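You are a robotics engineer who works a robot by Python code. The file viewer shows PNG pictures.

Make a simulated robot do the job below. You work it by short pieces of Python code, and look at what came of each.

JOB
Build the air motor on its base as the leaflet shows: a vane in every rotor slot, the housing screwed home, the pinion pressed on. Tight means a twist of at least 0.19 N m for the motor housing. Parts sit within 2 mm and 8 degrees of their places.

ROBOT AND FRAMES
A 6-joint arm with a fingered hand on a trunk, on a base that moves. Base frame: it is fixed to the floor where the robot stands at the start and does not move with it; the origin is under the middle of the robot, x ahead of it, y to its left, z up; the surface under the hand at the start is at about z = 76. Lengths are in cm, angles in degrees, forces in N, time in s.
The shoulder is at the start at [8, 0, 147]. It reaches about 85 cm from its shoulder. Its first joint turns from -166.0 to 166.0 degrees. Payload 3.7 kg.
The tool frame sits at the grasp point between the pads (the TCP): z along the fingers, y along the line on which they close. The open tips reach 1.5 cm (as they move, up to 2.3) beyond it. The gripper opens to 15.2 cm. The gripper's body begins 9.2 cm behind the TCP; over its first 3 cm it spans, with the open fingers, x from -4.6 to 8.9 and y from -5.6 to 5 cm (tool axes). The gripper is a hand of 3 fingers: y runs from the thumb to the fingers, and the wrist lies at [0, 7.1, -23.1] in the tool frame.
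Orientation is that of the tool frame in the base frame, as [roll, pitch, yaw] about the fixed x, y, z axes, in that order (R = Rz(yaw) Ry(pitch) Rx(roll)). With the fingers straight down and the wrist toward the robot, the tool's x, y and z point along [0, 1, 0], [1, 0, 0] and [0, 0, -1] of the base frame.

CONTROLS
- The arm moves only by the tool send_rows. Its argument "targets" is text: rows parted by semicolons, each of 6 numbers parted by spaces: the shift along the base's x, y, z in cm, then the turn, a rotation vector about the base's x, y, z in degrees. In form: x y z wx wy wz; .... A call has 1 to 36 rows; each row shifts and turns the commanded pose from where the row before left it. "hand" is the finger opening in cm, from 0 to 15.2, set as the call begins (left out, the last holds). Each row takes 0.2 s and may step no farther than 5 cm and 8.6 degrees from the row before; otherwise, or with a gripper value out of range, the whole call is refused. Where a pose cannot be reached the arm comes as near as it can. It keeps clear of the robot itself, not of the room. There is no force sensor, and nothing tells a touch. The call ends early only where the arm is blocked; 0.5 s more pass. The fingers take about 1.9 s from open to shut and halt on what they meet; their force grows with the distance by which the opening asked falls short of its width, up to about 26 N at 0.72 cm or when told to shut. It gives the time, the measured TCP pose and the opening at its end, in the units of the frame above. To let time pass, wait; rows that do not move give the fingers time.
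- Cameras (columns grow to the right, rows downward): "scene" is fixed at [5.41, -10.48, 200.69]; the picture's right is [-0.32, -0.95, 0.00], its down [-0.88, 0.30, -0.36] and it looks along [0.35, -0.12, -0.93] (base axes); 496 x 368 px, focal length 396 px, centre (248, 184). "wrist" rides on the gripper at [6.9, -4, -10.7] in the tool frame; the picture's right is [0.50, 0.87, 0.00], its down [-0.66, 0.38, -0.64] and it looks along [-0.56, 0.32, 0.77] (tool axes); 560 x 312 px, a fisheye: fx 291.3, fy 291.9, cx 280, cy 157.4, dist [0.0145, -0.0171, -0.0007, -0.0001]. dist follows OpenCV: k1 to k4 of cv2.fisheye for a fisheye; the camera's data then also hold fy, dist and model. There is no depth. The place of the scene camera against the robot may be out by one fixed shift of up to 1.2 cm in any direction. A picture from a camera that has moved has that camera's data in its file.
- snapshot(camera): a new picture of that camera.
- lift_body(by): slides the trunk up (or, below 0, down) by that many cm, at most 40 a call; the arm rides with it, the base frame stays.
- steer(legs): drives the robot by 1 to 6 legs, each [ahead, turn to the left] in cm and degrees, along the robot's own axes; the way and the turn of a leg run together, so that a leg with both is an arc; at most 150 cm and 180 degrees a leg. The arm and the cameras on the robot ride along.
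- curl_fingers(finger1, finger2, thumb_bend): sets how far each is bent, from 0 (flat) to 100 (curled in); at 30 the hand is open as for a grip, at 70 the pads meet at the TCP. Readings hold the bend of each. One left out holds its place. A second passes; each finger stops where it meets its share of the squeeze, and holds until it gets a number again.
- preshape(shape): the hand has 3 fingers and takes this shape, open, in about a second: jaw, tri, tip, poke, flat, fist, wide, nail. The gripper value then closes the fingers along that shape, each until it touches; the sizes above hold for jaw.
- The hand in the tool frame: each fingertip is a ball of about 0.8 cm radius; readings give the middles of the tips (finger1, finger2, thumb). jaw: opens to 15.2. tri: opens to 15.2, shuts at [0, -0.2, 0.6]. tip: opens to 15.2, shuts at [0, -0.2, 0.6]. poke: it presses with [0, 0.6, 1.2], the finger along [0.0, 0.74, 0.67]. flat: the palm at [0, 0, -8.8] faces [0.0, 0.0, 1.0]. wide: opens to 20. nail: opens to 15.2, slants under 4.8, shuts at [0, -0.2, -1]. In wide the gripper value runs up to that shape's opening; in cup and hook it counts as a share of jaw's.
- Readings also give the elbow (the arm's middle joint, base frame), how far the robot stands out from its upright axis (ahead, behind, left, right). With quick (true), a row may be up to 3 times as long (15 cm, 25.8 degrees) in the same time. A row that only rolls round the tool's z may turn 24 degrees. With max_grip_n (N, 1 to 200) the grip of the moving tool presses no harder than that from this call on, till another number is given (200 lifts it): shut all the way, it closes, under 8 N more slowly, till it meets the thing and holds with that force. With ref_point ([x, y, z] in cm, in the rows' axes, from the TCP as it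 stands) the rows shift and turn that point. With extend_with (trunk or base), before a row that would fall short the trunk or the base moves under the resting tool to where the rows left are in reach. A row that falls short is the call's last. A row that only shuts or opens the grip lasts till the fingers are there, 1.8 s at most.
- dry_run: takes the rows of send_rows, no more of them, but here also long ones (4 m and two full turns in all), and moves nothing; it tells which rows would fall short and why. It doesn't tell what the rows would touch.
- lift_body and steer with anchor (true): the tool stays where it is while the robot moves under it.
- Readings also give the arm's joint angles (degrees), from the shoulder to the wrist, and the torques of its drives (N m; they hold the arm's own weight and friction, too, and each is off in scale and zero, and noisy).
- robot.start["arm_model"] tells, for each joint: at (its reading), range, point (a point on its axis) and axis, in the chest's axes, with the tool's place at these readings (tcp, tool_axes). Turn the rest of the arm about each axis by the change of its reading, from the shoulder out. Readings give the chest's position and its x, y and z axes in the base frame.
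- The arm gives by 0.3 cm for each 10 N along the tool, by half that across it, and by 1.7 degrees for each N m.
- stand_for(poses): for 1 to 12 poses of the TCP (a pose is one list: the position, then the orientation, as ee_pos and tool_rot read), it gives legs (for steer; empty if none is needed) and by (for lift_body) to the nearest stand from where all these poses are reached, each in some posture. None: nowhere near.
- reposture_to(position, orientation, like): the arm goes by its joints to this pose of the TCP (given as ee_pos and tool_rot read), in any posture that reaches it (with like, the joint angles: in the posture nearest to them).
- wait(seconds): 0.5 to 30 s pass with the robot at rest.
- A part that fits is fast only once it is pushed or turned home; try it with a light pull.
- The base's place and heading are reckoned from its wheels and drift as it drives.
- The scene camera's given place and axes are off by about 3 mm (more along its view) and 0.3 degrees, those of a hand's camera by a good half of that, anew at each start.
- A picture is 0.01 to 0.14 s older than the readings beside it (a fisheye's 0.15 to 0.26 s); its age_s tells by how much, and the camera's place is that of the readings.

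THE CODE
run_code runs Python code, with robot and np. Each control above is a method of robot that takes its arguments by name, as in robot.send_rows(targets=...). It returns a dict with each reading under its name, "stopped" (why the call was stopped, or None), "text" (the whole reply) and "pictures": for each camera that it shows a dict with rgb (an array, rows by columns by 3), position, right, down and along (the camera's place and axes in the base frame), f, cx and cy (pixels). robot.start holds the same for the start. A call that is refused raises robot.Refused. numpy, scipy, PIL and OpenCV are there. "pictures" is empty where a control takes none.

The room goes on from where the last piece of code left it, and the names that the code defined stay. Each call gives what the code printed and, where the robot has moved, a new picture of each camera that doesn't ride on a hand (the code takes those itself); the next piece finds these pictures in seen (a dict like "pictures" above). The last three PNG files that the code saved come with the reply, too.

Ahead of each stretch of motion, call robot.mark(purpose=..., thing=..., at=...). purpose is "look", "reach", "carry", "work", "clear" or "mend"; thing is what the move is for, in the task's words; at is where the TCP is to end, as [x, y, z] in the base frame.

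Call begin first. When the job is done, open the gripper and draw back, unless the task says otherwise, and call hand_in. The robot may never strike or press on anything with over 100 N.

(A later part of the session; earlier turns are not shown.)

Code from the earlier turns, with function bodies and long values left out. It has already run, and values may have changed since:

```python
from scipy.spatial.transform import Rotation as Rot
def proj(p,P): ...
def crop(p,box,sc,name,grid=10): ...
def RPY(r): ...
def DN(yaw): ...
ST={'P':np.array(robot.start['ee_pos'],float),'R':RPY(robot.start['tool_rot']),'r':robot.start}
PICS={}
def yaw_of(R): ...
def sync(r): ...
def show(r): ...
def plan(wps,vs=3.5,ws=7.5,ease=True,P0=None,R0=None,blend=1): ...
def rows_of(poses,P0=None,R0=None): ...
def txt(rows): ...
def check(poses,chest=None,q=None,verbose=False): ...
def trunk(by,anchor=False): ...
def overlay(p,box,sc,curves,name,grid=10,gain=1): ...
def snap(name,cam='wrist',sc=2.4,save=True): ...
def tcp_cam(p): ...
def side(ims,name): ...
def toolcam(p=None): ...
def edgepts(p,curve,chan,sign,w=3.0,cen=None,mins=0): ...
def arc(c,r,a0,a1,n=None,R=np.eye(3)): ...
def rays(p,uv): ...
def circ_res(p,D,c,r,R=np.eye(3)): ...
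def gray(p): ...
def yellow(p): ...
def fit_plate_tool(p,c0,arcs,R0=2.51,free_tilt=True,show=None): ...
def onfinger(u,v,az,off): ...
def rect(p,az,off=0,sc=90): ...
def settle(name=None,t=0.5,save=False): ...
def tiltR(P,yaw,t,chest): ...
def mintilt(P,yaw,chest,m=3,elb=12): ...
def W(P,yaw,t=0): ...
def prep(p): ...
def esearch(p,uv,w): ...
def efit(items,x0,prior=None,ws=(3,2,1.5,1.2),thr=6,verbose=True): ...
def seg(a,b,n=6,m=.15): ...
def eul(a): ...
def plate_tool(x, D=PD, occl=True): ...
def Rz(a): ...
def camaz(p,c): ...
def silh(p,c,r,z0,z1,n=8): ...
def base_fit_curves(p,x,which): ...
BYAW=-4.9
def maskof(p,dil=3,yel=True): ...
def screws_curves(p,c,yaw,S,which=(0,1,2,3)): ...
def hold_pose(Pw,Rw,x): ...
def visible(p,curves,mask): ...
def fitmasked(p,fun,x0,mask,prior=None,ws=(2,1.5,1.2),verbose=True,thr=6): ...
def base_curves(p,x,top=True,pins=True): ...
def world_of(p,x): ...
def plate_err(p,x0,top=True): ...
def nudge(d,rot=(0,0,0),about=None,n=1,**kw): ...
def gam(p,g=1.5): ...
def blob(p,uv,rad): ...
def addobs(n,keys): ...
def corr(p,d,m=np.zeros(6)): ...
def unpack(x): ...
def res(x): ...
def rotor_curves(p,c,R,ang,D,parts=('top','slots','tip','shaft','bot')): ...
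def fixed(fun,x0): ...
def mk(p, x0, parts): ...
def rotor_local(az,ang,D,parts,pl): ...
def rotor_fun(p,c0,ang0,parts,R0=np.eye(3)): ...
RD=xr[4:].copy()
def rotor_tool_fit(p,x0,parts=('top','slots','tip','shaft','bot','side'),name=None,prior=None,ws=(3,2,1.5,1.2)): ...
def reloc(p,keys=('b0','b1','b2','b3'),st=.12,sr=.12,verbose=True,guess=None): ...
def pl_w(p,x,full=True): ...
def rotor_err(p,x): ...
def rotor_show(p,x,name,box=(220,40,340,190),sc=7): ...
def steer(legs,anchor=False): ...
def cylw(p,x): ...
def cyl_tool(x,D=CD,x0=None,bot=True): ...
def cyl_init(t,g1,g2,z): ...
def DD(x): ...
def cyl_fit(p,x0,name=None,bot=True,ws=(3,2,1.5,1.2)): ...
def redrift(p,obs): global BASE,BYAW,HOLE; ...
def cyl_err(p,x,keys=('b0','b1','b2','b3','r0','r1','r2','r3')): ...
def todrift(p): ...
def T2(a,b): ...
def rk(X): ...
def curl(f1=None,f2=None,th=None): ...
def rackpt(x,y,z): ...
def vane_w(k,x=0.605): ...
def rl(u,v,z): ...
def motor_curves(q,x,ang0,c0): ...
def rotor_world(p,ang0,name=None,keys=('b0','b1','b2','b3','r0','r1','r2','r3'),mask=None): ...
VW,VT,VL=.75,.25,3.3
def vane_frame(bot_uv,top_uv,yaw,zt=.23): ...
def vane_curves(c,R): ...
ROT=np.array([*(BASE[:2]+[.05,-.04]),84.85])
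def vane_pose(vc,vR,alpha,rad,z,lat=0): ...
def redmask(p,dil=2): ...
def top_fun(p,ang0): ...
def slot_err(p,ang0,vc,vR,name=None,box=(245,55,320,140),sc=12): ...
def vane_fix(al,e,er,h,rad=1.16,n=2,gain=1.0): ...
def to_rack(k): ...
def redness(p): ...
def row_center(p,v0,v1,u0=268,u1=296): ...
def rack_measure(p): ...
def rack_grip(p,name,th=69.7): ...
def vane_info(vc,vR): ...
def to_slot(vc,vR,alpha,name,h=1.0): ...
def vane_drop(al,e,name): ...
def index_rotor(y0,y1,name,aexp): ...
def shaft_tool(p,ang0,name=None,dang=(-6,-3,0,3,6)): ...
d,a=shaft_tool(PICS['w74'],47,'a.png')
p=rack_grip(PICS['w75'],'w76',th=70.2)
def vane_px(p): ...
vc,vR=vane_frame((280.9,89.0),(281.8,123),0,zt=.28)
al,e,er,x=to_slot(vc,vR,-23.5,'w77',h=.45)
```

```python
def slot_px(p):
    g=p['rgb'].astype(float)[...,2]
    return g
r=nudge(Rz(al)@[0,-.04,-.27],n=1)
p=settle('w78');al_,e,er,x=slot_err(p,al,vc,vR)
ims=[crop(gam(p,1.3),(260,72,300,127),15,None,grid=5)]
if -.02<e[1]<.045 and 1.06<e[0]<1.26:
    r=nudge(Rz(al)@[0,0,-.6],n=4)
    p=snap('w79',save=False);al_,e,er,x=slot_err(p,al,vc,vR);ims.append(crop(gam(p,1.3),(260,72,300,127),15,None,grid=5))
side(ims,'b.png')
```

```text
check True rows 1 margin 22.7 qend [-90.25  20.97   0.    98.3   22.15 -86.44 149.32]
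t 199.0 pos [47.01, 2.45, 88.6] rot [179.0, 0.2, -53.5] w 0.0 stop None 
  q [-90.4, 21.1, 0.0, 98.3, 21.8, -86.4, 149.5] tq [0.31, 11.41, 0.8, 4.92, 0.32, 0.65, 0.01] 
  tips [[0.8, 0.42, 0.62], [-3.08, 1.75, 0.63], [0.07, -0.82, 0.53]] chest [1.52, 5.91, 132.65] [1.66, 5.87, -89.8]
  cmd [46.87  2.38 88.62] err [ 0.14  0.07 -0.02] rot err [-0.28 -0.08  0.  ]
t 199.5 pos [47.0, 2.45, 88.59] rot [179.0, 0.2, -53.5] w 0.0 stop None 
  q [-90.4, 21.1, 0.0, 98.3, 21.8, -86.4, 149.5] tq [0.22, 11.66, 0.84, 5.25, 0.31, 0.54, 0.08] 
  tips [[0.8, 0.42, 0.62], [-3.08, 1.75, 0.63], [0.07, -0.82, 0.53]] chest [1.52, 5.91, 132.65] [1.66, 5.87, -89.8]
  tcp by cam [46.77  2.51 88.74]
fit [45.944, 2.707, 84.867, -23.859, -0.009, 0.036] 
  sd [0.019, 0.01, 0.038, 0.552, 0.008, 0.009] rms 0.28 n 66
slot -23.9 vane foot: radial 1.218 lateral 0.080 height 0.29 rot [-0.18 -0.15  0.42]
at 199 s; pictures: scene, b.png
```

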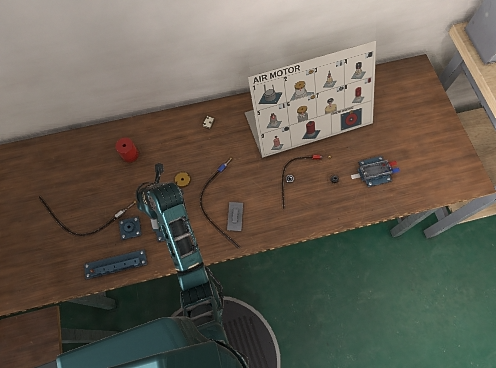

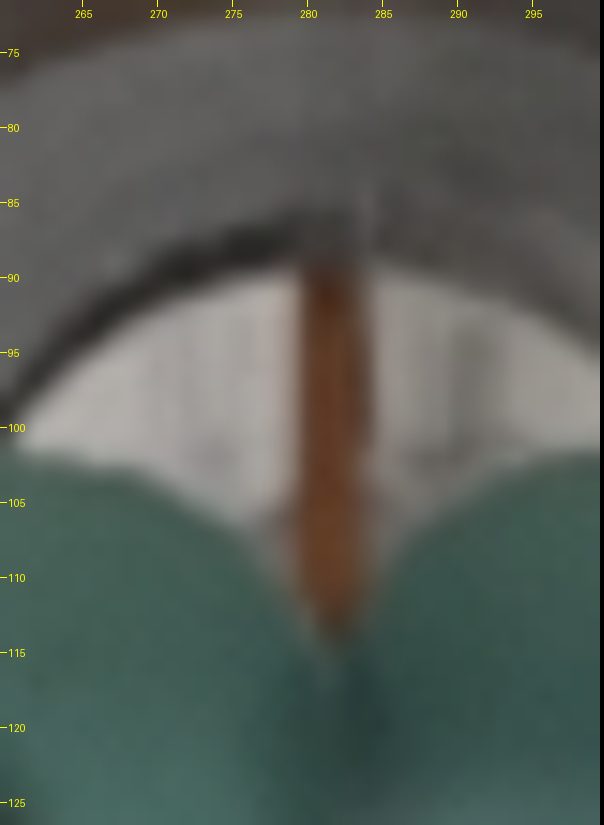

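```python
r=nudge(Rz(al)@[-.03,-.04,-.05],n=1)
p=settle('w79');al_,e,er,x=slot_err(p,al,vc,vR)
ims=[crop(gam(p,1.3),(260,72,300,127),15,None,grid=5)]
if -.01<e[1]<.055 and 1.06<e[0]<1.28:
    r=nudge(Rz(al)@[0,0,-.6],n=4)
    p=snap('w80',save=False);al_,e,er,x=slot_err(p,al,vc,vR);ims.append(crop(gam(p,1.3),(260,72,300,127),15,None,grid=5))
side(ims,'b.png')
```

```text
check True rows 1 margin 22.7 qend [-90.23  20.87   0.    98.35  22.16 -86.4  149.28]
t 199.9 pos [46.97, 2.42, 88.64] rot [179.0, 0.2, -53.5] w 0.0 stop None 
  q [-90.3, 20.9, 0.0, 98.6, 21.8, -86.5, 149.5] tq [0.52, 11.36, 0.77, 5.35, 0.38, 0.53, 0.03] 
  tips [[0.8, 0.42, 0.62], [-3.08, 1.75, 0.63], [0.07, -0.82, 0.53]] chest [1.53, 5.91, 132.65] [1.66, 5.87, -89.8]
  cmd [46.82  2.36 88.57] err [0.15 0.06 0.07] rot err [-0.28 -0.08  0.  ]
t 200.4 pos [46.98, 2.42, 88.64] rot [179.0, 0.2, -53.5] w 0.0 stop None 
  q [-90.3, 20.9, 0.0, 98.6, 21.8, -86.5, 149.5] tq [0.05, 12.16, 0.85, 5.09, 0.3, 0.59, 0.07] 
  tips [[0.8, 0.42, 0.62], [-3.08, 1.75, 0.63], [0.07, -0.82, 0.53]] chest [1.53, 5.91, 132.65] [1.66, 5.87, -89.8]
  tcp by cam [46.66  2.47 88.64]
fit [45.958, 2.723, 84.803, -23.08, -0.013, 0.031] 
  sd [0.029, 0.014, 0.063, 0.705, 0.01, 0.011] rms 0.32 n 66
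slot -23.1 vane foot: radial 1.121 lateral -0.040 height 0.24 rot [-0.11 -0.1  -0.44]
at 200 s; pictures: scene, b.png
```

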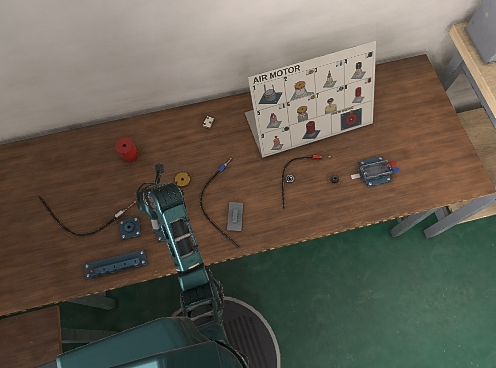

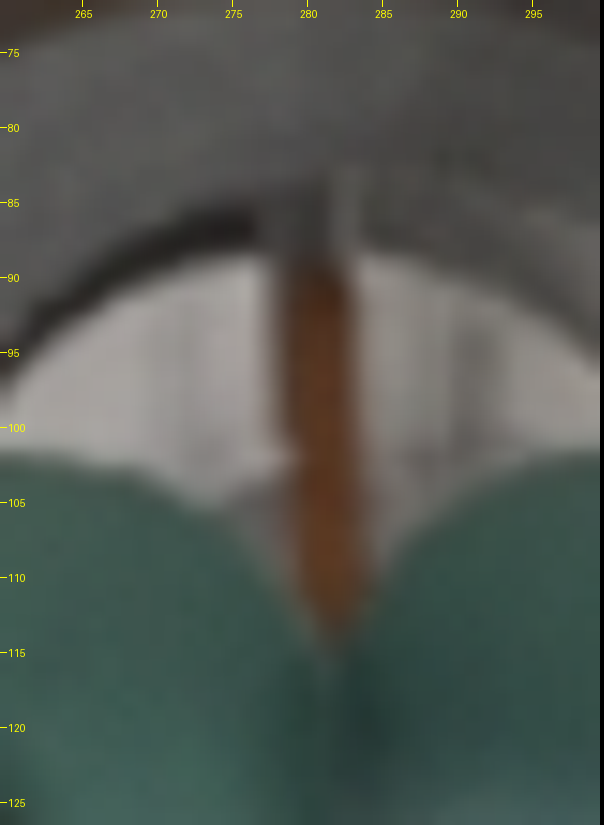

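```python
r=nudge(Rz(al)@[.02,.035,-.1],n=1)
p=settle('w80');al_,e,er,x=slot_err(p,al,vc,vR)
ims=[crop(gam(p,1.3),(260,72,300,127),15,None,grid=5)]
if -.02<e[1]<.05 and 1.06<e[0]<1.28:
    r=nudge(Rz(al)@[0,0,-.55],n=4)
    p=snap('w81',save=False);al_,e,er,x=slot_err(p,al,vc,vR);ims.append(crop(gam(p,1.3),(260,72,300,127),15,None,grid=5))
side(ims,'b.png')
```

```text
check True rows 1 margin 22.8 qend [-90.27  20.84   0.    98.15  22.15 -86.19 149.22]
t 201.0 pos [46.95, 2.54, 88.5] rot [179.0, 0.2, -53.5] w 0.0 stop None 
  q [-90.5, 20.9, 0.0, 98.4, 21.8, -86.2, 149.4] tq [0.95, 11.95, 0.79, 4.85, 0.43, 0.61, 0.01] 
  tips [[0.8, 0.42, 0.62], [-3.08, 1.75, 0.63], [0.07, -0.82, 0.53]] chest [1.53, 5.92, 132.65] [1.66, 5.87, -89.8]
  cmd [46.85  2.38 88.47] err [0.1  0.16 0.03] rot err [-0.28 -0.08  0.  ]
t 201.5 pos [46.95, 2.51, 88.49] rot [179.0, 0.2, -53.5] w 0.0 stop None 
  q [-90.4, 20.9, 0.0, 98.3, 21.8, -86.2, 149.4] tq [0.06, 11.54, 0.83, 5.18, 0.33, 0.55, 0.08] 
  tips [[0.8, 0.42, 0.62], [-3.08, 1.75, 0.63], [0.07, -0.82, 0.53]] chest [1.53, 5.91, 132.65] [1.66, 5.87, -89.8]
  tcp by cam [46.68  2.55 88.5 ]
fit [45.939, 2.76, 84.818, -24.009, -0.013, 0.019] 
  sd [0.024, 0.013, 0.05, 0.635, 0.009, 0.011] rms 0.30 n 67
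slot -24.0 vane foot: radial 1.142 lateral 0.038 height 0.09 rot [-0.12 -0.15  0.56]
check True rows 4 margin 22.9 qend [-90.27  20.52   0.    97.41  22.18 -85.2  148.82]
t 202.8 pos [46.81, 2.5, 88.09] rot [179.0, 0.2, -53.5] w 0.0 stop None 
  q [-90.4, 20.5, 0.0, 97.7, 21.8, -85.4, 149.1] tq [0.28, 11.51, 0.71, 4.93, 0.4, 0.63, 0.09] 
  tips [[0.8, 0.42, 0.62], [-3.08, 1.75, 0.63], [0.07, -0.82, 0.53]] chest [1.53, 5.91, 132.65] [1.66, 5.87, -89.8]
  cmd [46.85  2.38 87.92] err [-0.04  0.12  0.17] rot err [-0.28 -0.08  0.  ]
fit [46.048, 2.665, 84.823, -23.246, -0.014, 0.021] 
  sd [0.026, 0.017, 0.051, 0.873, 0.01, 0.016] rms 0.31 n 57
slot -23.2 vane foot: radial 1.094 lateral 0.039 height -0.40 rot [-0.11 -0.2  -0.21]
at 203 s; pictures: scene, b.png
```

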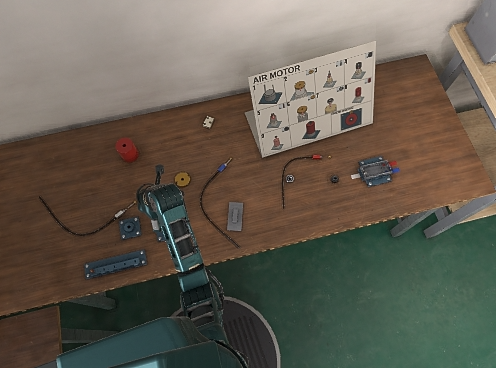

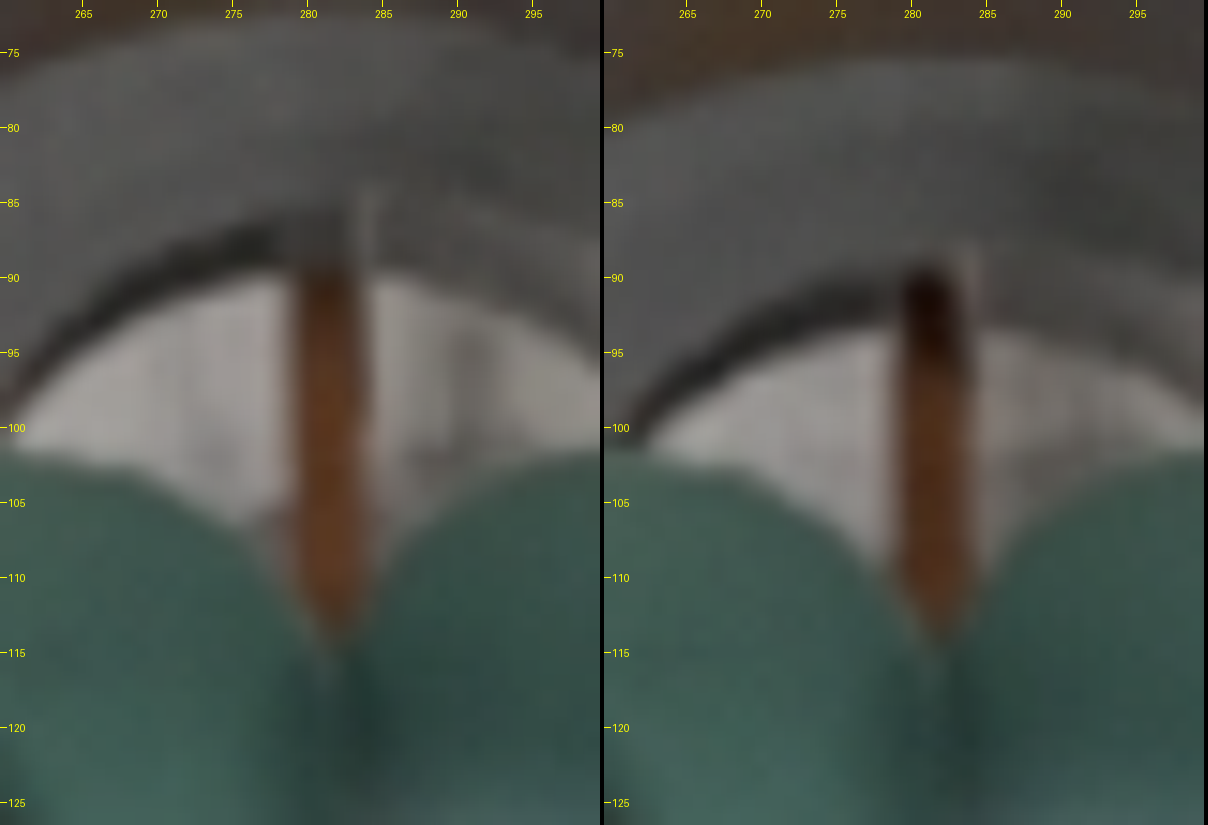

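```python
vane_drop(al,e,'w82')
```

```text
check True rows 4 margin 23.4 qend [-90.25  19.92   0.    95.72  22.27 -83.08 147.94]
  cmd [46.88  2.37 86.77] err [-0.01  0.13  0.21] rot err [-0.28 -0.08  0.  ]
t 205.2 pos [46.88, 2.51, 86.95] rot [179.0, 0.2, -53.5] w 1.8 stop None 
  q [-90.5, 19.9, 0.0, 96.2, 21.9, -83.3, 148.3] tq [0.25, 11.69, 0.92, 5.27, 0.3, 0.57, 0.05] 
  tips [[1.62, 0.88, 0.66], [-3.08, 1.75, 0.63], [-0.04, -1.84, 0.56]] chest [1.52, 5.91, 132.65] [1.66, 5.87, -89.8]
  bend [65.0, 56.0, 64.0]
at 205 s; pictures: scene, a.png
```

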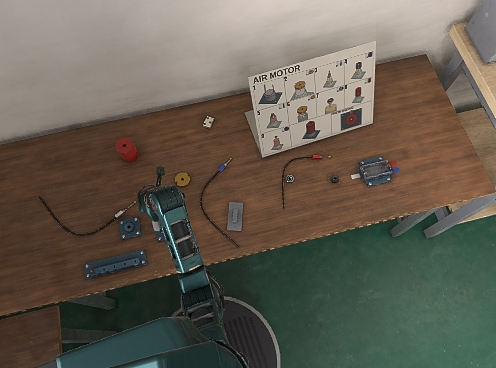

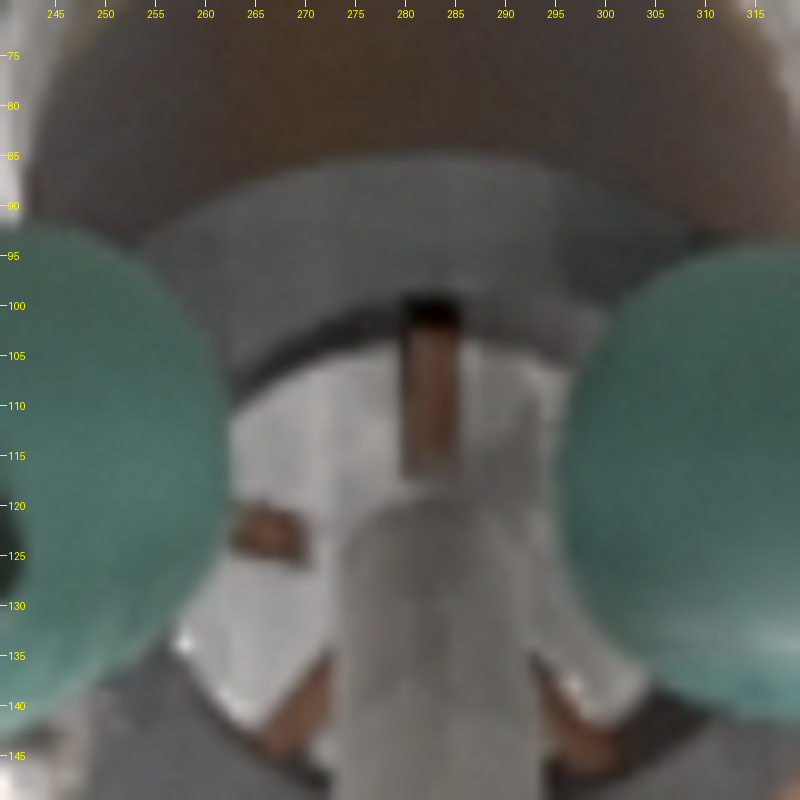

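```python
import inspect
p=settle('w100')
print(ST['P'],yaw_of(ST['R']))
```

```text
t 205.7 pos [46.88, 2.5, 86.96] rot [179.0, 0.2, -53.5] w 1.86 stop None 
  q [-90.5, 19.9, 0.0, 96.2, 21.9, -83.3, 148.3] tq [0.15, 11.5, 0.66, 5.23, 0.32, 0.55, 0.07] 
  tips [[1.7, 1.03, 0.51], [-3.08, 1.75, 0.63], [-0.04, -1.84, 0.56]] chest [1.52, 5.91, 132.65] [1.66, 5.87, -89.8]
  tcp by cam [46.88  2.61 86.88]
[46.88  2.37 86.77] -53.49967799699834
at 206 s; pictures: scene
```

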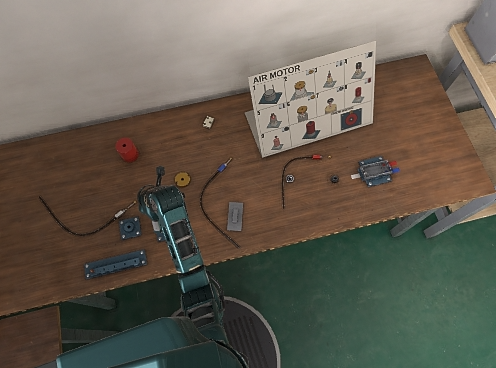

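```python
d,a=index_rotor(-63,11,'w101',49)
print(d,a)
```

```text
check True rows 2 margin 13.8 qend [-92.13  17.48   0.   100.99  15.74 -81.48 158.22]
  cmd [46.1   2.68 87.5 ] err [0.08 0.26 0.24] rot err [-0.05  0.09  0.  ]
t 207.5 pos [46.21, 2.92, 87.73] rot [179.9, 0.0, -62.9] w 1.47 stop None 
  q [-92.2, 17.7, 0.0, 101.3, 15.7, -82.0, 158.4] tq [0.2, 10.92, 0.71, 5.19, 0.23, 0.64, 0.04] 
  tips [[1.37, 0.83, 0.6], [-1.17, 0.72, 0.62], [0.01, -1.71, 0.66]] chest [1.52, 5.92, 132.65] [1.66, 5.87, -89.8]
check True rows 11 margin 1.2 qend [ -87.06   30.37    0.     79.43   43.01 -113.78   92.91]
t 210.2 pos [46.05, 2.56, 87.62] rot [180.0, 0.1, 11.1] w 1.07 stop None 
  q [-86.9, 30.2, 0.0, 80.0, 42.9, -114.2, 93.1] tq [-2.98, 15.5, 0.8, 4.84, 2.22, 1.35, -0.51] 
  tips [[1.2, 0.7, 0.55], [-0.43, 0.18, 0.45], [0.0, -1.09, 0.37]] chest [1.4, 5.74, 132.59] [1.66, 5.87, -89.8]
  cmd [46.24  2.66 87.5 ] err [-0.19 -0.1   0.12] rot err [-0.02  0.1   0.1 ]
t 211.5 pos [46.13, 2.88, 87.54] rot [179.8, -0.2, 11.1] w 1.35 stop None 
  q [-87.2, 30.3, 0.0, 79.9, 43.0, -113.8, 93.2] tq [0.43, 13.22, 0.78, 4.69, 0.54, 0.19, 0.07] 
  tips [[1.48, 0.86, 0.49], [-1.29, 0.77, 0.65], [0.0, -1.53, 0.44]] chest [1.5, 5.87, 132.62] [1.66, 5.87, -89.8]
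  bend [65.0, 67.0, 65.0]
t 212.0 pos [46.13, 2.86, 87.54] rot [179.8, -0.1, 11.1] w 1.52 stop None 
  q [-87.2, 30.3, 0.0, 79.9, 43.0, -113.8, 93.2] tq [0.21, 13.38, 0.79, 4.72, 0.58, 0.15, 0.07] 
  tips [[1.54, 0.92, 0.6], [-1.5, 0.9, 0.5], [-0.04, -1.7, 0.62]] chest [1.51, 5.87, 132.62] [1.66, 5.87, -89.8]
  tcp by cam [46.29  2.91 87.59]
rotor [46.3   2.64 85.01 47.26] rel. TCP [ 0.01 -0.27 -2.58]
[ 0.01 -0.27 -2.58] 47.258857394095806
at 212 s; pictures: scene, a.png
```

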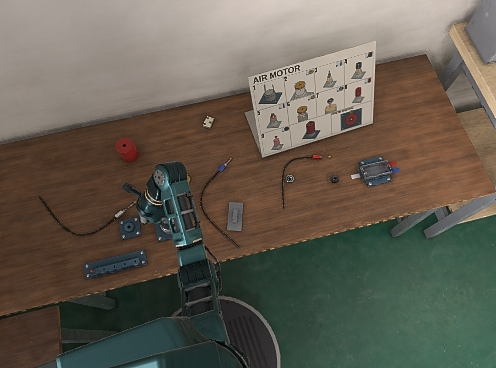

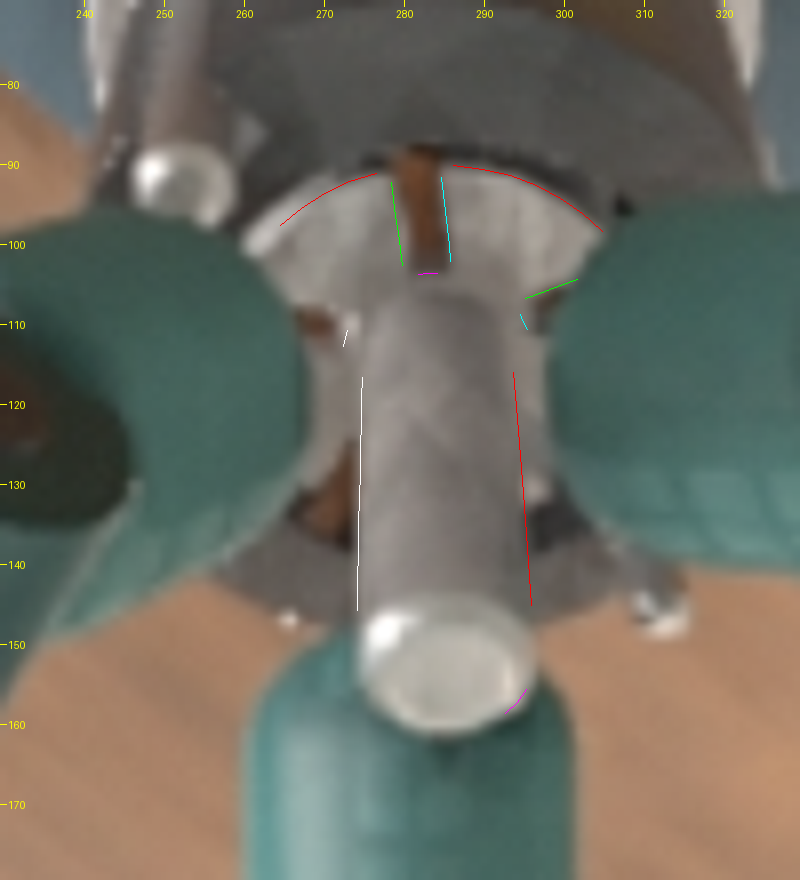

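```python
p=snap('w102',save=False);print(p['r']['text'] if 'text' in p['r'] else p['r'])
crop(gam(p,1.2),(160,30,420,230),4,'a.png',grid=20)
```

```text
{'stopped': None, 'clock': 212.0, 'ee_pos': [46.13, 2.86, 87.54], 'tool_rot': [179.8, -0.1, 11.1], 'gripper_width': 1.52, 'shape': 'fingers', 'bend': [65.0, 65.0, 65.0], 'fingertips': [[1.54, 0.92, 0.6], [-1.5, 0.9, 0.5], [-0.04, -1.7, 0.62]], 'joint angles': [-87.2, 30.3, 0.0, 79.9, 43.0, -113.8, 93.2], 'joint torques': [0.21, 13.38, 0.79, 4.72, 0.58, 0.15, 0.07], 'elbow': [21.74, -3.35, 104.82], 'trunk travel left (down, up)': [-68.6, 15.4], 'robot x, y, heading': [1.66, 5.87, -89.8], 'stands out': [26.8, 26.8, 53.4, 30.4], 'chest position': [1.51, 5.87, 132.62], 'chest axes': [[0.0058, -1.0, 0.0], [1.0, 0.0058, -0.0001], [0.0001, 0.0, 1.0]]}
at 212 s; pictures: a.png
```

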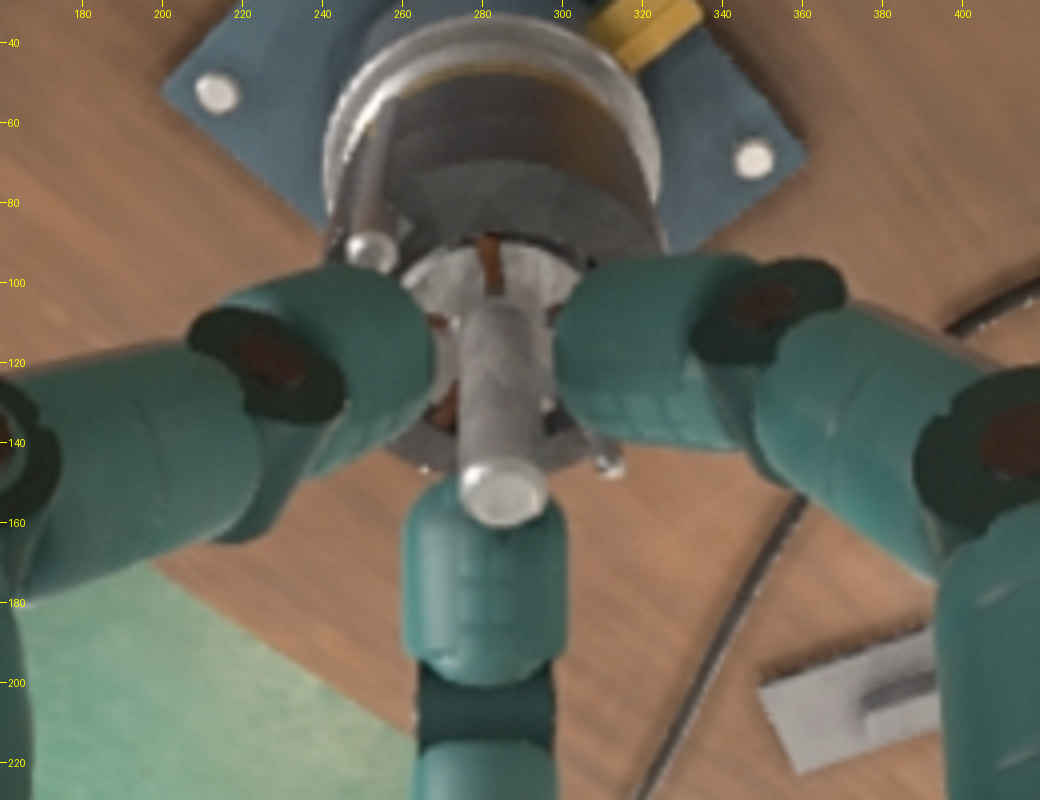

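```python
robot.mark(purpose='clear',thing='rotor',at=[46.2,2.7,90.5])
curl(None,57,None)
RACKOFF=np.array([38.71,25.46,80.35])-Rz(BYAW)@[0,9.63,0]
to_rack(4);p=settle('w103');rack_measure(p);crop(gam(p,1.4),(240,60,320,160),9,'a.png',grid=5)
```

```text
t 213.3 pos [46.13, 2.86, 87.54] rot [179.8, -0.1, 11.1] w 1.57 stop None 
  q [-87.2, 30.3, 0.0, 79.9, 43.0, -113.8, 93.2] tq [0.48, 13.37, 0.9, 4.8, 0.59, 0.14, 0.06] 
  tips [[1.48, 0.92, 0.64], [-2.4, 1.37, 0.58], [0.04, -1.82, 0.62]] chest [1.51, 5.87, 132.62] [1.66, 5.87, -89.8]
  bend [65.0, 60.0, 65.0]
check True rows 18 margin 2.6 qend [-126.66   20.7     0.     80.11   12.69  -62.76  160.37]
t 217.3 pos [38.92, 28.79, 80.41] rot [179.9, 0.2, -35.2] w 1.59 stop None 
  q [-126.5, 20.8, 0.0, 80.2, 12.9, -63.1, 160.2] tq [0.59, 11.68, 0.92, 5.9, 0.28, 0.71, 0.04] 
  tips [[1.48, 0.92, 0.64], [-2.97, 1.69, 0.57], [0.04, -1.82, 0.62]] chest [1.52, 5.88, 132.62] [1.66, 5.87, -89.8]
  cmd [39.01 28.66 80.35] err [-0.09  0.13  0.06] rot err [0.03 0.22 0.25]
t 217.8 pos [38.94, 28.77, 80.45] rot [180.0, 0.1, -35.3] w 1.59 stop None 
  q [-126.5, 20.7, 0.0, 80.4, 13.0, -63.1, 160.2] tq [0.42, 11.84, 0.79, 5.73, 0.19, 0.57, 0.07] 
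  tips [[1.48, 0.92, 0.64], [-2.97, 1.69, 0.57], [0.04, -1.82, 0.62]] chest [1.51, 5.88, 132.62] [1.66, 5.87, -89.8]
  tcp by cam [38.85 28.81 80.42]
vane u 279.4 top edge v 121.7 ztop 0.27 radial 0.45 lateral -0.05
at 218 s; pictures: scene, a.png
```

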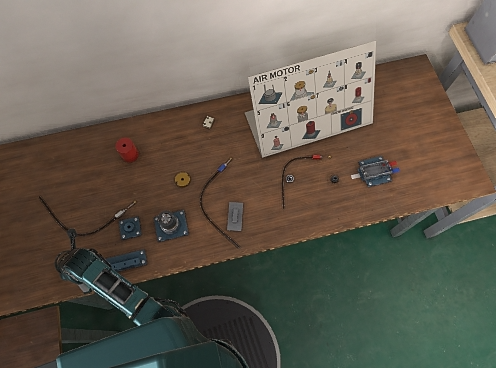

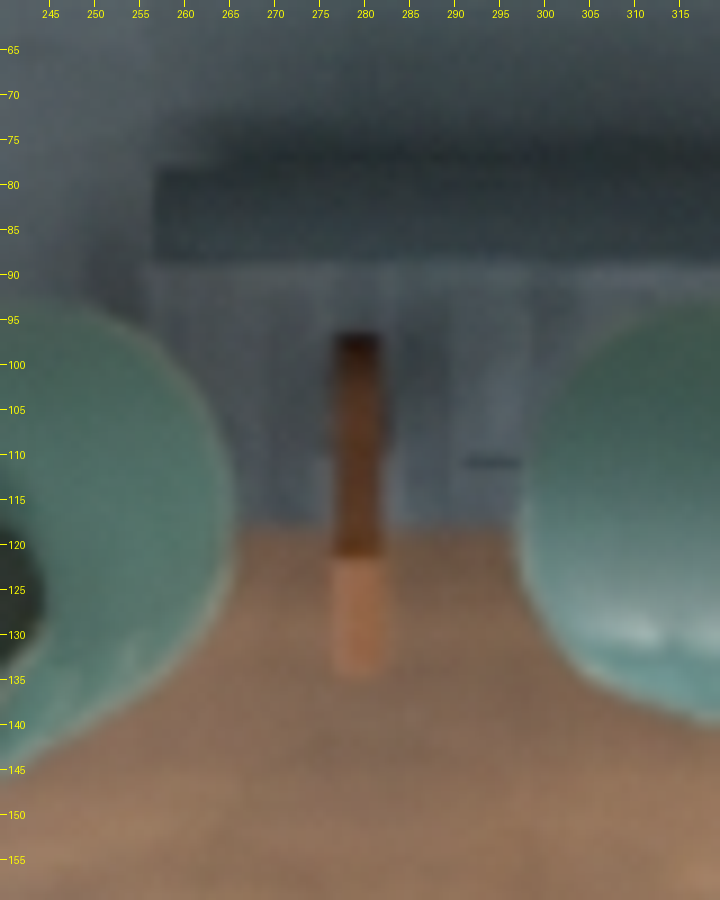

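```python
p=rack_grip(p,'w104',th=70.2);vane_px(p)
```

```text
vane u 279.4 top edge v 121.7 ztop 0.27 radial 0.45 lateral -0.05
check True rows 1 margin 11.6 qend [-126.75   20.82    0.     79.83   12.64  -62.59  160.44]
  cmd [39.03 28.76 80.31] err [-0.07  0.13  0.13] rot err [0.06 0.08 0.15]
t 219.6 pos [38.97, 28.89, 80.46] rot [180.0, 0.1, -35.2] w 0.11 stop None 
  q [-126.6, 20.8, 0.0, 80.3, 12.8, -63.0, 160.4] tq [0.13, 11.98, 0.81, 5.44, 0.21, 0.61, 0.09] 
  tips [[0.69, 0.48, 0.62], [-2.97, 1.69, 0.57], [-0.02, -0.92, 0.66]] chest [1.5, 5.87, 132.62] [1.66, 5.87, -89.8]
  bend [69.0, 56.0, 70.0]
check True rows 4 margin 10.5 qend [-126.76   21.21    0.     84.01   12.18  -67.05  161.53]
  cmd [39.03 28.76 82.51] err [-0.06  0.13 -2.06] rot err [0.06 0.08 0.25]
t 220.5 pos [38.97, 28.89, 80.44] rot [180.0, 0.1, -35.2] w 0.0 stop None 
  q [-126.6, 20.8, 0.0, 80.3, 12.8, -63.0, 160.4] tq [0.33, 11.93, 0.78, 5.39, 0.22, 0.61, 0.07] 
  tips [[0.77, 0.41, 0.62], [-2.97, 1.69, 0.57], [0.01, -0.91, 0.61]] chest [1.5, 5.88, 132.62] [1.66, 5.87, -89.8]
  tcp by cam [38.85 28.86 80.43]
u at 92: 275.3, at 106.5: 281.7, end v 87.3
at 221 s; pictures: scene, a.png
```

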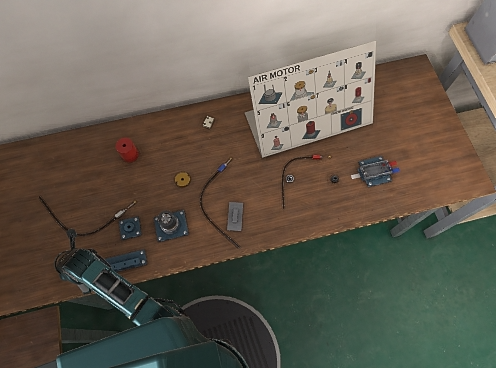

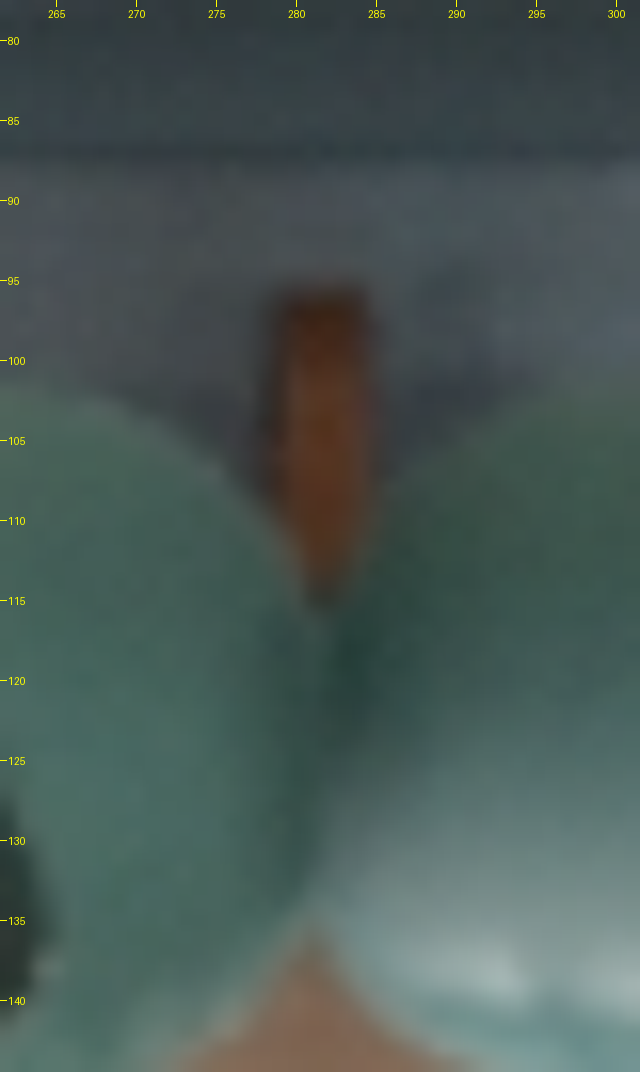

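```python
print(ST['r']['text'])
for t in ['0 0 0.55 0 0 0','0 0 0.55 0 0 0;0 0 0.55 0 0 0;0 0 0.55 0 0 0;0 0 0.55 0 0 0']:
    r=robot.dry_run(targets=t);print(r['text'])
```

```text
clock: 220.5
ee_pos: [38.97, 28.89, 80.44]
tool_rot: [180.0, 0.1, -35.2]
gripper_width: 0.0
shape: fingers
bend: [70.0, 56.0, 70.0]
fingertips: [[0.77, 0.41, 0.62], [-2.97, 1.69, 0.57], [0.01, -0.91, 0.61]]
joint angles: [-126.6, 20.8, 0.0, 80.3, 12.8, -63.0, 160.4]
joint torques: [0.33, 11.93, 0.78, 5.39, 0.22, 0.61, 0.07]
elbow: [13.95, 7.13, 101.91]
trunk travel left (down, up): [-68.6, 15.4]
robot x, y, heading: [1.66, 5.87, -89.8]
stands out: [26.8, 28.1, 48.6, 30.4]
chest position: [1.5, 5.88, 132.62]
chest axes: [[0.0059, -1.0, 0.0001], [1.0, 0.0059, -0.0001], [0.0001, 0.0001, 1.0]]
every row is in reach
fingertips at the last pose, as now bent (base frame): [[39.4, 28.1, 80.4], [35.5, 29.2, 80.4], [39.5, 29.6, 80.4]]
every row is in reach
fingertips at the last pose, as now bent (base frame): [[39.4, 28.1, 82.1], [35.5, 29.2, 82.1], [39.5, 29.6, 82.1]]
at 221 s; pictures: scene
```

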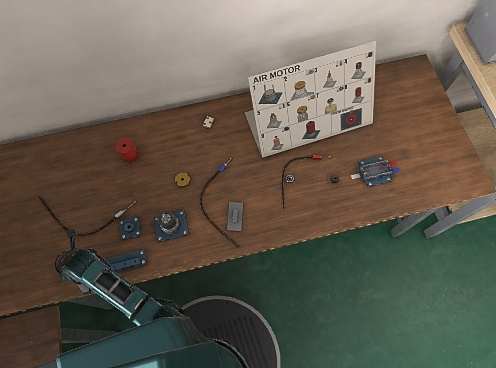

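```python
sync(ST['r']);ST['R']=DN(-35.3)
robot.mark(purpose='carry',thing='vane',at=[46.8,2.6,86.8])
r=nudge([0,0,2.2],n=4,quiet=True);print(r['text'])
p=settle('w105');crop(gam(p,1.4),(262,78,302,145),16,'a.png',grid=5);vane_px(p)
```

```text
check True rows 4 margin 10.4 qend [-126.91   21.29    0.     84.16   12.15  -67.27  161.59]
  cmd [38.97 28.89 82.64] err [-0.02  0.05 -2.16] rot err [0.06 0.08 0.1 ]
clock: 220.9
ee_pos: [38.95, 28.94, 80.48]
tool_rot: [180.0, 0.1, -35.2]
gripper_width: 0.0
shape: fingers
bend: [70.0, 56.0, 70.0]
fingertips: [[0.77, 0.41, 0.62], [-2.97, 1.69, 0.57], [0.01, -0.91, 0.61]]
joint angles: [-126.6, 20.8, 0.0, 80.4, 12.8, -63.2, 160.4]
joint torques: [0.3, 12.36, 0.7, 5.79, 0.18, 0.54, 0.11]
elbow: [13.95, 7.13, 101.91]
out of reach, approached as far as the arm can: row 1 (row 1: the arm would meet the robot's body; short by 0.5 cm and 0.0 degrees)
joints allow a turn about the tool's z of: [0.0, -110.0]
trunk travel left (down, up): [-68.6, 15.4]
robot x, y, heading: [1.66, 5.87, -89.8]
stands out: [26.8, 28.1, 48.6, 30.4]
chest position: [1.5, 5.88, 132.62]
chest axes: [[0.0059, -1.0, 0.0001], [1.0, 0.0059, -0.0001], [0.0001, 0.0001, 1.0]]
t 221.4 pos [38.96, 28.95, 80.49] rot [180.0, 0.1, -35.2] w 0.0 stop None 
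  q [-126.6, 20.8, 0.0, 80.4, 12.8, -63.2, 160.4] tq [0.3, 12.3, 0.68, 5.49, 0.21, 0.63, 0.08] 
  tips [[0.77, 0.41, 0.62], [-2.97, 1.69, 0.57], [0.01, -0.91, 0.61]] chest [1.5, 5.88, 132.62] [1.66, 5.87, -89.8]
  tcp by cam [38.93 28.86 80.48]
u at 92: 280.0, at 106.5: 281.7, end v 95.5
at 221 s; pictures: scene, a.png
```

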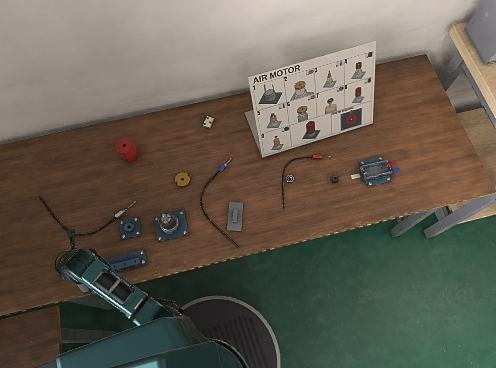

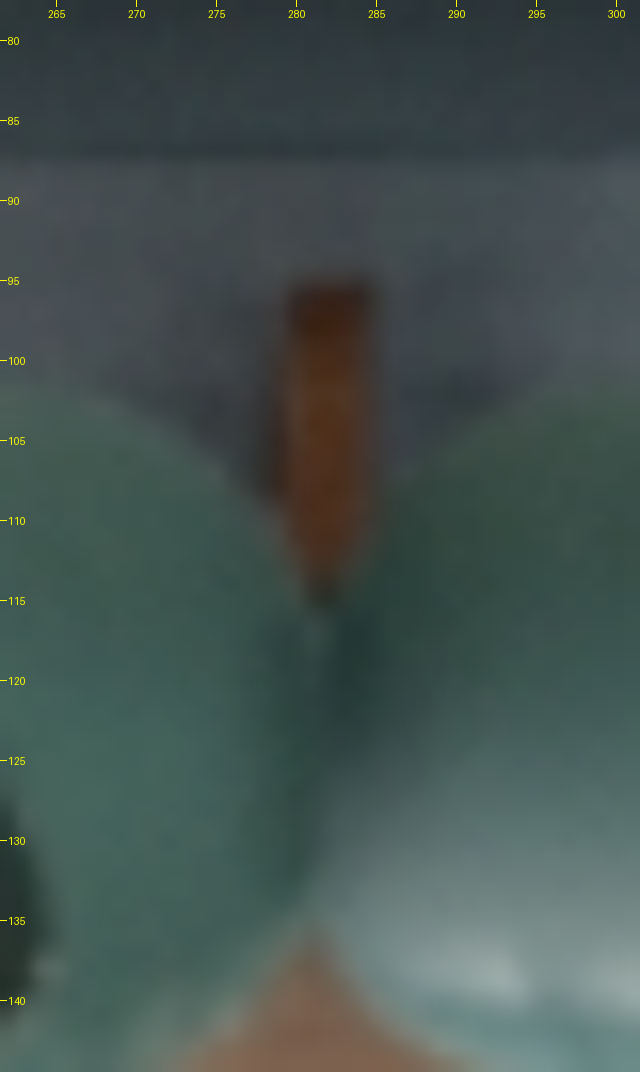

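```python
def go(wps,hand=None,force=False,grip=None,quiet=False,**kw):
    poses=plan(wps,**kw)
    if not check(poses) and not force: raise RuntimeError('not feasible')
    for k in range(0,len(poses),36):
        ps=poses[k:k+36];a={}
        if hand is not None and k==0: a['hand']=hand
        if grip is not None and k==0: a['max_grip_n']=grip
        r=robot.send_rows(targets=txt(rows_of(ps)),**a)
        ST['r']=r;ST['P'],ST['R']=ps[-1][0].copy(),ps[-1][1].copy()
        if r['stopped']: 
            print('STOPPED',r['text']);sync(r);break
        if 'out of reach' in r['text']:
            print('SHORT',r['text']);sync(r);raise RuntimeError('fell short')
    if not quiet: show(r)
    print('  cmd',ST['P'],'err',np.array(r['ee_pos'])-ST['P'],'rot err',np.degrees(Rot.from_matrix(RPY(r['tool_rot'])@ST['R'].T).as_rotvec()))
    return r
sync(ST['r']);ST['R']=DN(-35.3)
robot.mark(purpose='carry',thing='vane',at=[46.8,2.6,86.8])
trunk(3.0)
p=settle('w106');crop(gam(p,1.4),(262,78,302,145),16,'a.png',grid=5);vane_px(p);print(ST['P'])
```

```text
t 222.4 pos [39.0, 28.86, 83.37] rot [180.0, 0.1, -35.2] w 0.0 stop None 
  q [-126.6, 20.9, 0.0, 80.4, 12.8, -63.2, 160.4] tq [0.17, 12.15, 0.77, 5.7, 0.11, 0.56, 0.09] 
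  tips [[0.77, 0.41, 0.62], [-2.97, 1.69, 0.57], [0.01, -0.91, 0.61]] chest [1.54, 5.88, 135.57] [1.66, 5.87, -89.8]
  cmd [38.96 28.95 83.49] err [ 0.04 -0.09 -0.12]
t 222.9 pos [39.0, 28.86, 83.41] rot [180.0, 0.1, -35.2] w 0.0 stop None 
  q [-126.6, 20.9, 0.0, 80.5, 12.8, -63.3, 160.4] tq [0.38, 12.16, 0.77, 5.52, 0.19, 0.64, 0.08] 
  tips [[0.77, 0.41, 0.62], [-2.97, 1.69, 0.57], [0.01, -0.91, 0.61]] chest [1.53, 5.88, 135.56] [1.66, 5.87, -89.8]
  tcp by cam [38.91 28.93 83.5 ]
u at 92: 282.2, at 106.5: 281.2, end v 88.9
[38.96 28.95 83.49]
at 223 s; pictures: scene, a.png
```

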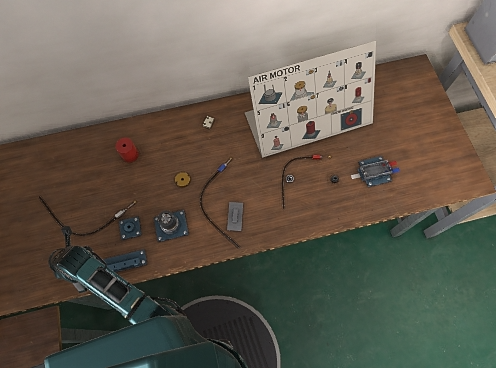

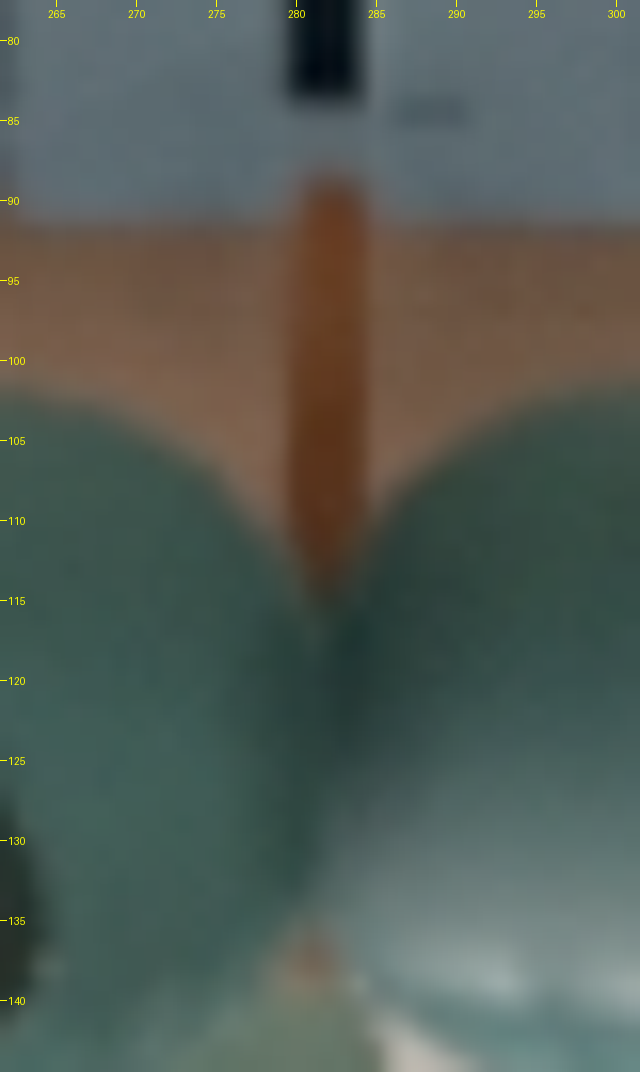

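```python
print(VL,VW)
vc,vR=vane_frame((282.2,88.9),(281.0,123),0,zt=.28)
print(vc,vR)
alpha=a-72
P,R=vane_pose(vc,vR,alpha,1.14,84.85+.45);P=P+[0,-.13,0]
print(P,yaw_of(R))
wps=[(ST['P']+[1.6,-3,1.0],ST['R']),((43,14,91.5),-42),(P+[0,1,3.4],R),(P+[0,0,2.6],R),(P,R)]
poses=plan(wps,vs=2.5);check(poses);print(robot.dry_run(targets=txt(rows_of(poses)))['text'])
```

```text
3.3 0.75
[ 0.43 -0.13  3.59] [[ 0.87  0.5   0.03]
 [-0.5   0.87  0.01]
 [-0.02 -0.02  1.  ]]
[46.86  2.36 88.89] -54.74375407627852
check True rows 15 margin 12.7 qend [-89.45  18.81   0.    95.24  23.62 -80.57 148.13]
every row is in reach
fingertips at the last pose, as now bent (base frame): [[47.0, 1.4, 88.3], [43.8, 3.8, 88.4], [47.6, 2.8, 88.4]]
at 223 s; pictures: scene
```

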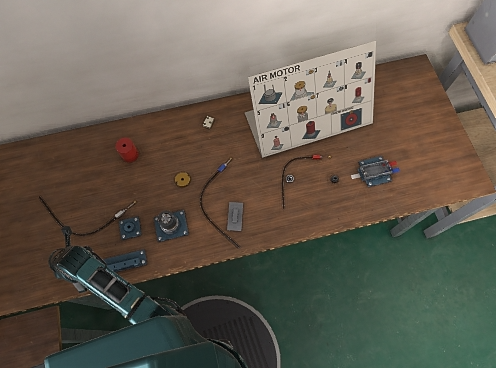

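```python
robot.mark(purpose='carry',thing='vane',at=P.tolist())
go(wps,vs=2.5,quiet=True)
p=settle('w107');al,e,er,x=slot_err(p,alpha,vc,vR,'a.png');crop(gam(p,1.3),(260,72,300,127),18,'b.png',grid=5)
```

```text
check True rows 15 margin 12.7 qend [-89.45  18.81   0.    95.24  23.62 -80.57 148.13]
  cmd [46.86  2.36 88.89] err [ 0.04 -0.13  0.07] rot err [-0.05 -0.1  -0.06]
t 226.7 pos [46.9, 2.24, 88.99] rot [-179.3, 1.2, -54.9] w 0.0 stop None 
  q [-89.3, 18.8, 0.0, 95.7, 23.4, -80.7, 148.2] tq [0.28, 11.17, 0.82, 5.51, 0.33, 0.55, 0.06] 
  tips [[0.77, 0.41, 0.62], [-2.97, 1.69, 0.57], [0.01, -0.91, 0.61]] chest [1.53, 5.88, 135.56] [1.66, 5.87, -89.8]
  tcp by cam [46.64  2.33 88.96]
fit [45.941, 2.7, 84.818, -25.241, 0.014, 0.072] 
  sd [0.016, 0.009, 0.033, 0.304, 0.007, 0.007] rms 0.23 n 74
slot -25.2 vane foot: radial 1.180 lateral -0.063 height 0.55 rot [-0.16 -0.26  0.48]
at 227 s; pictures: scene, a.png, b.png
```

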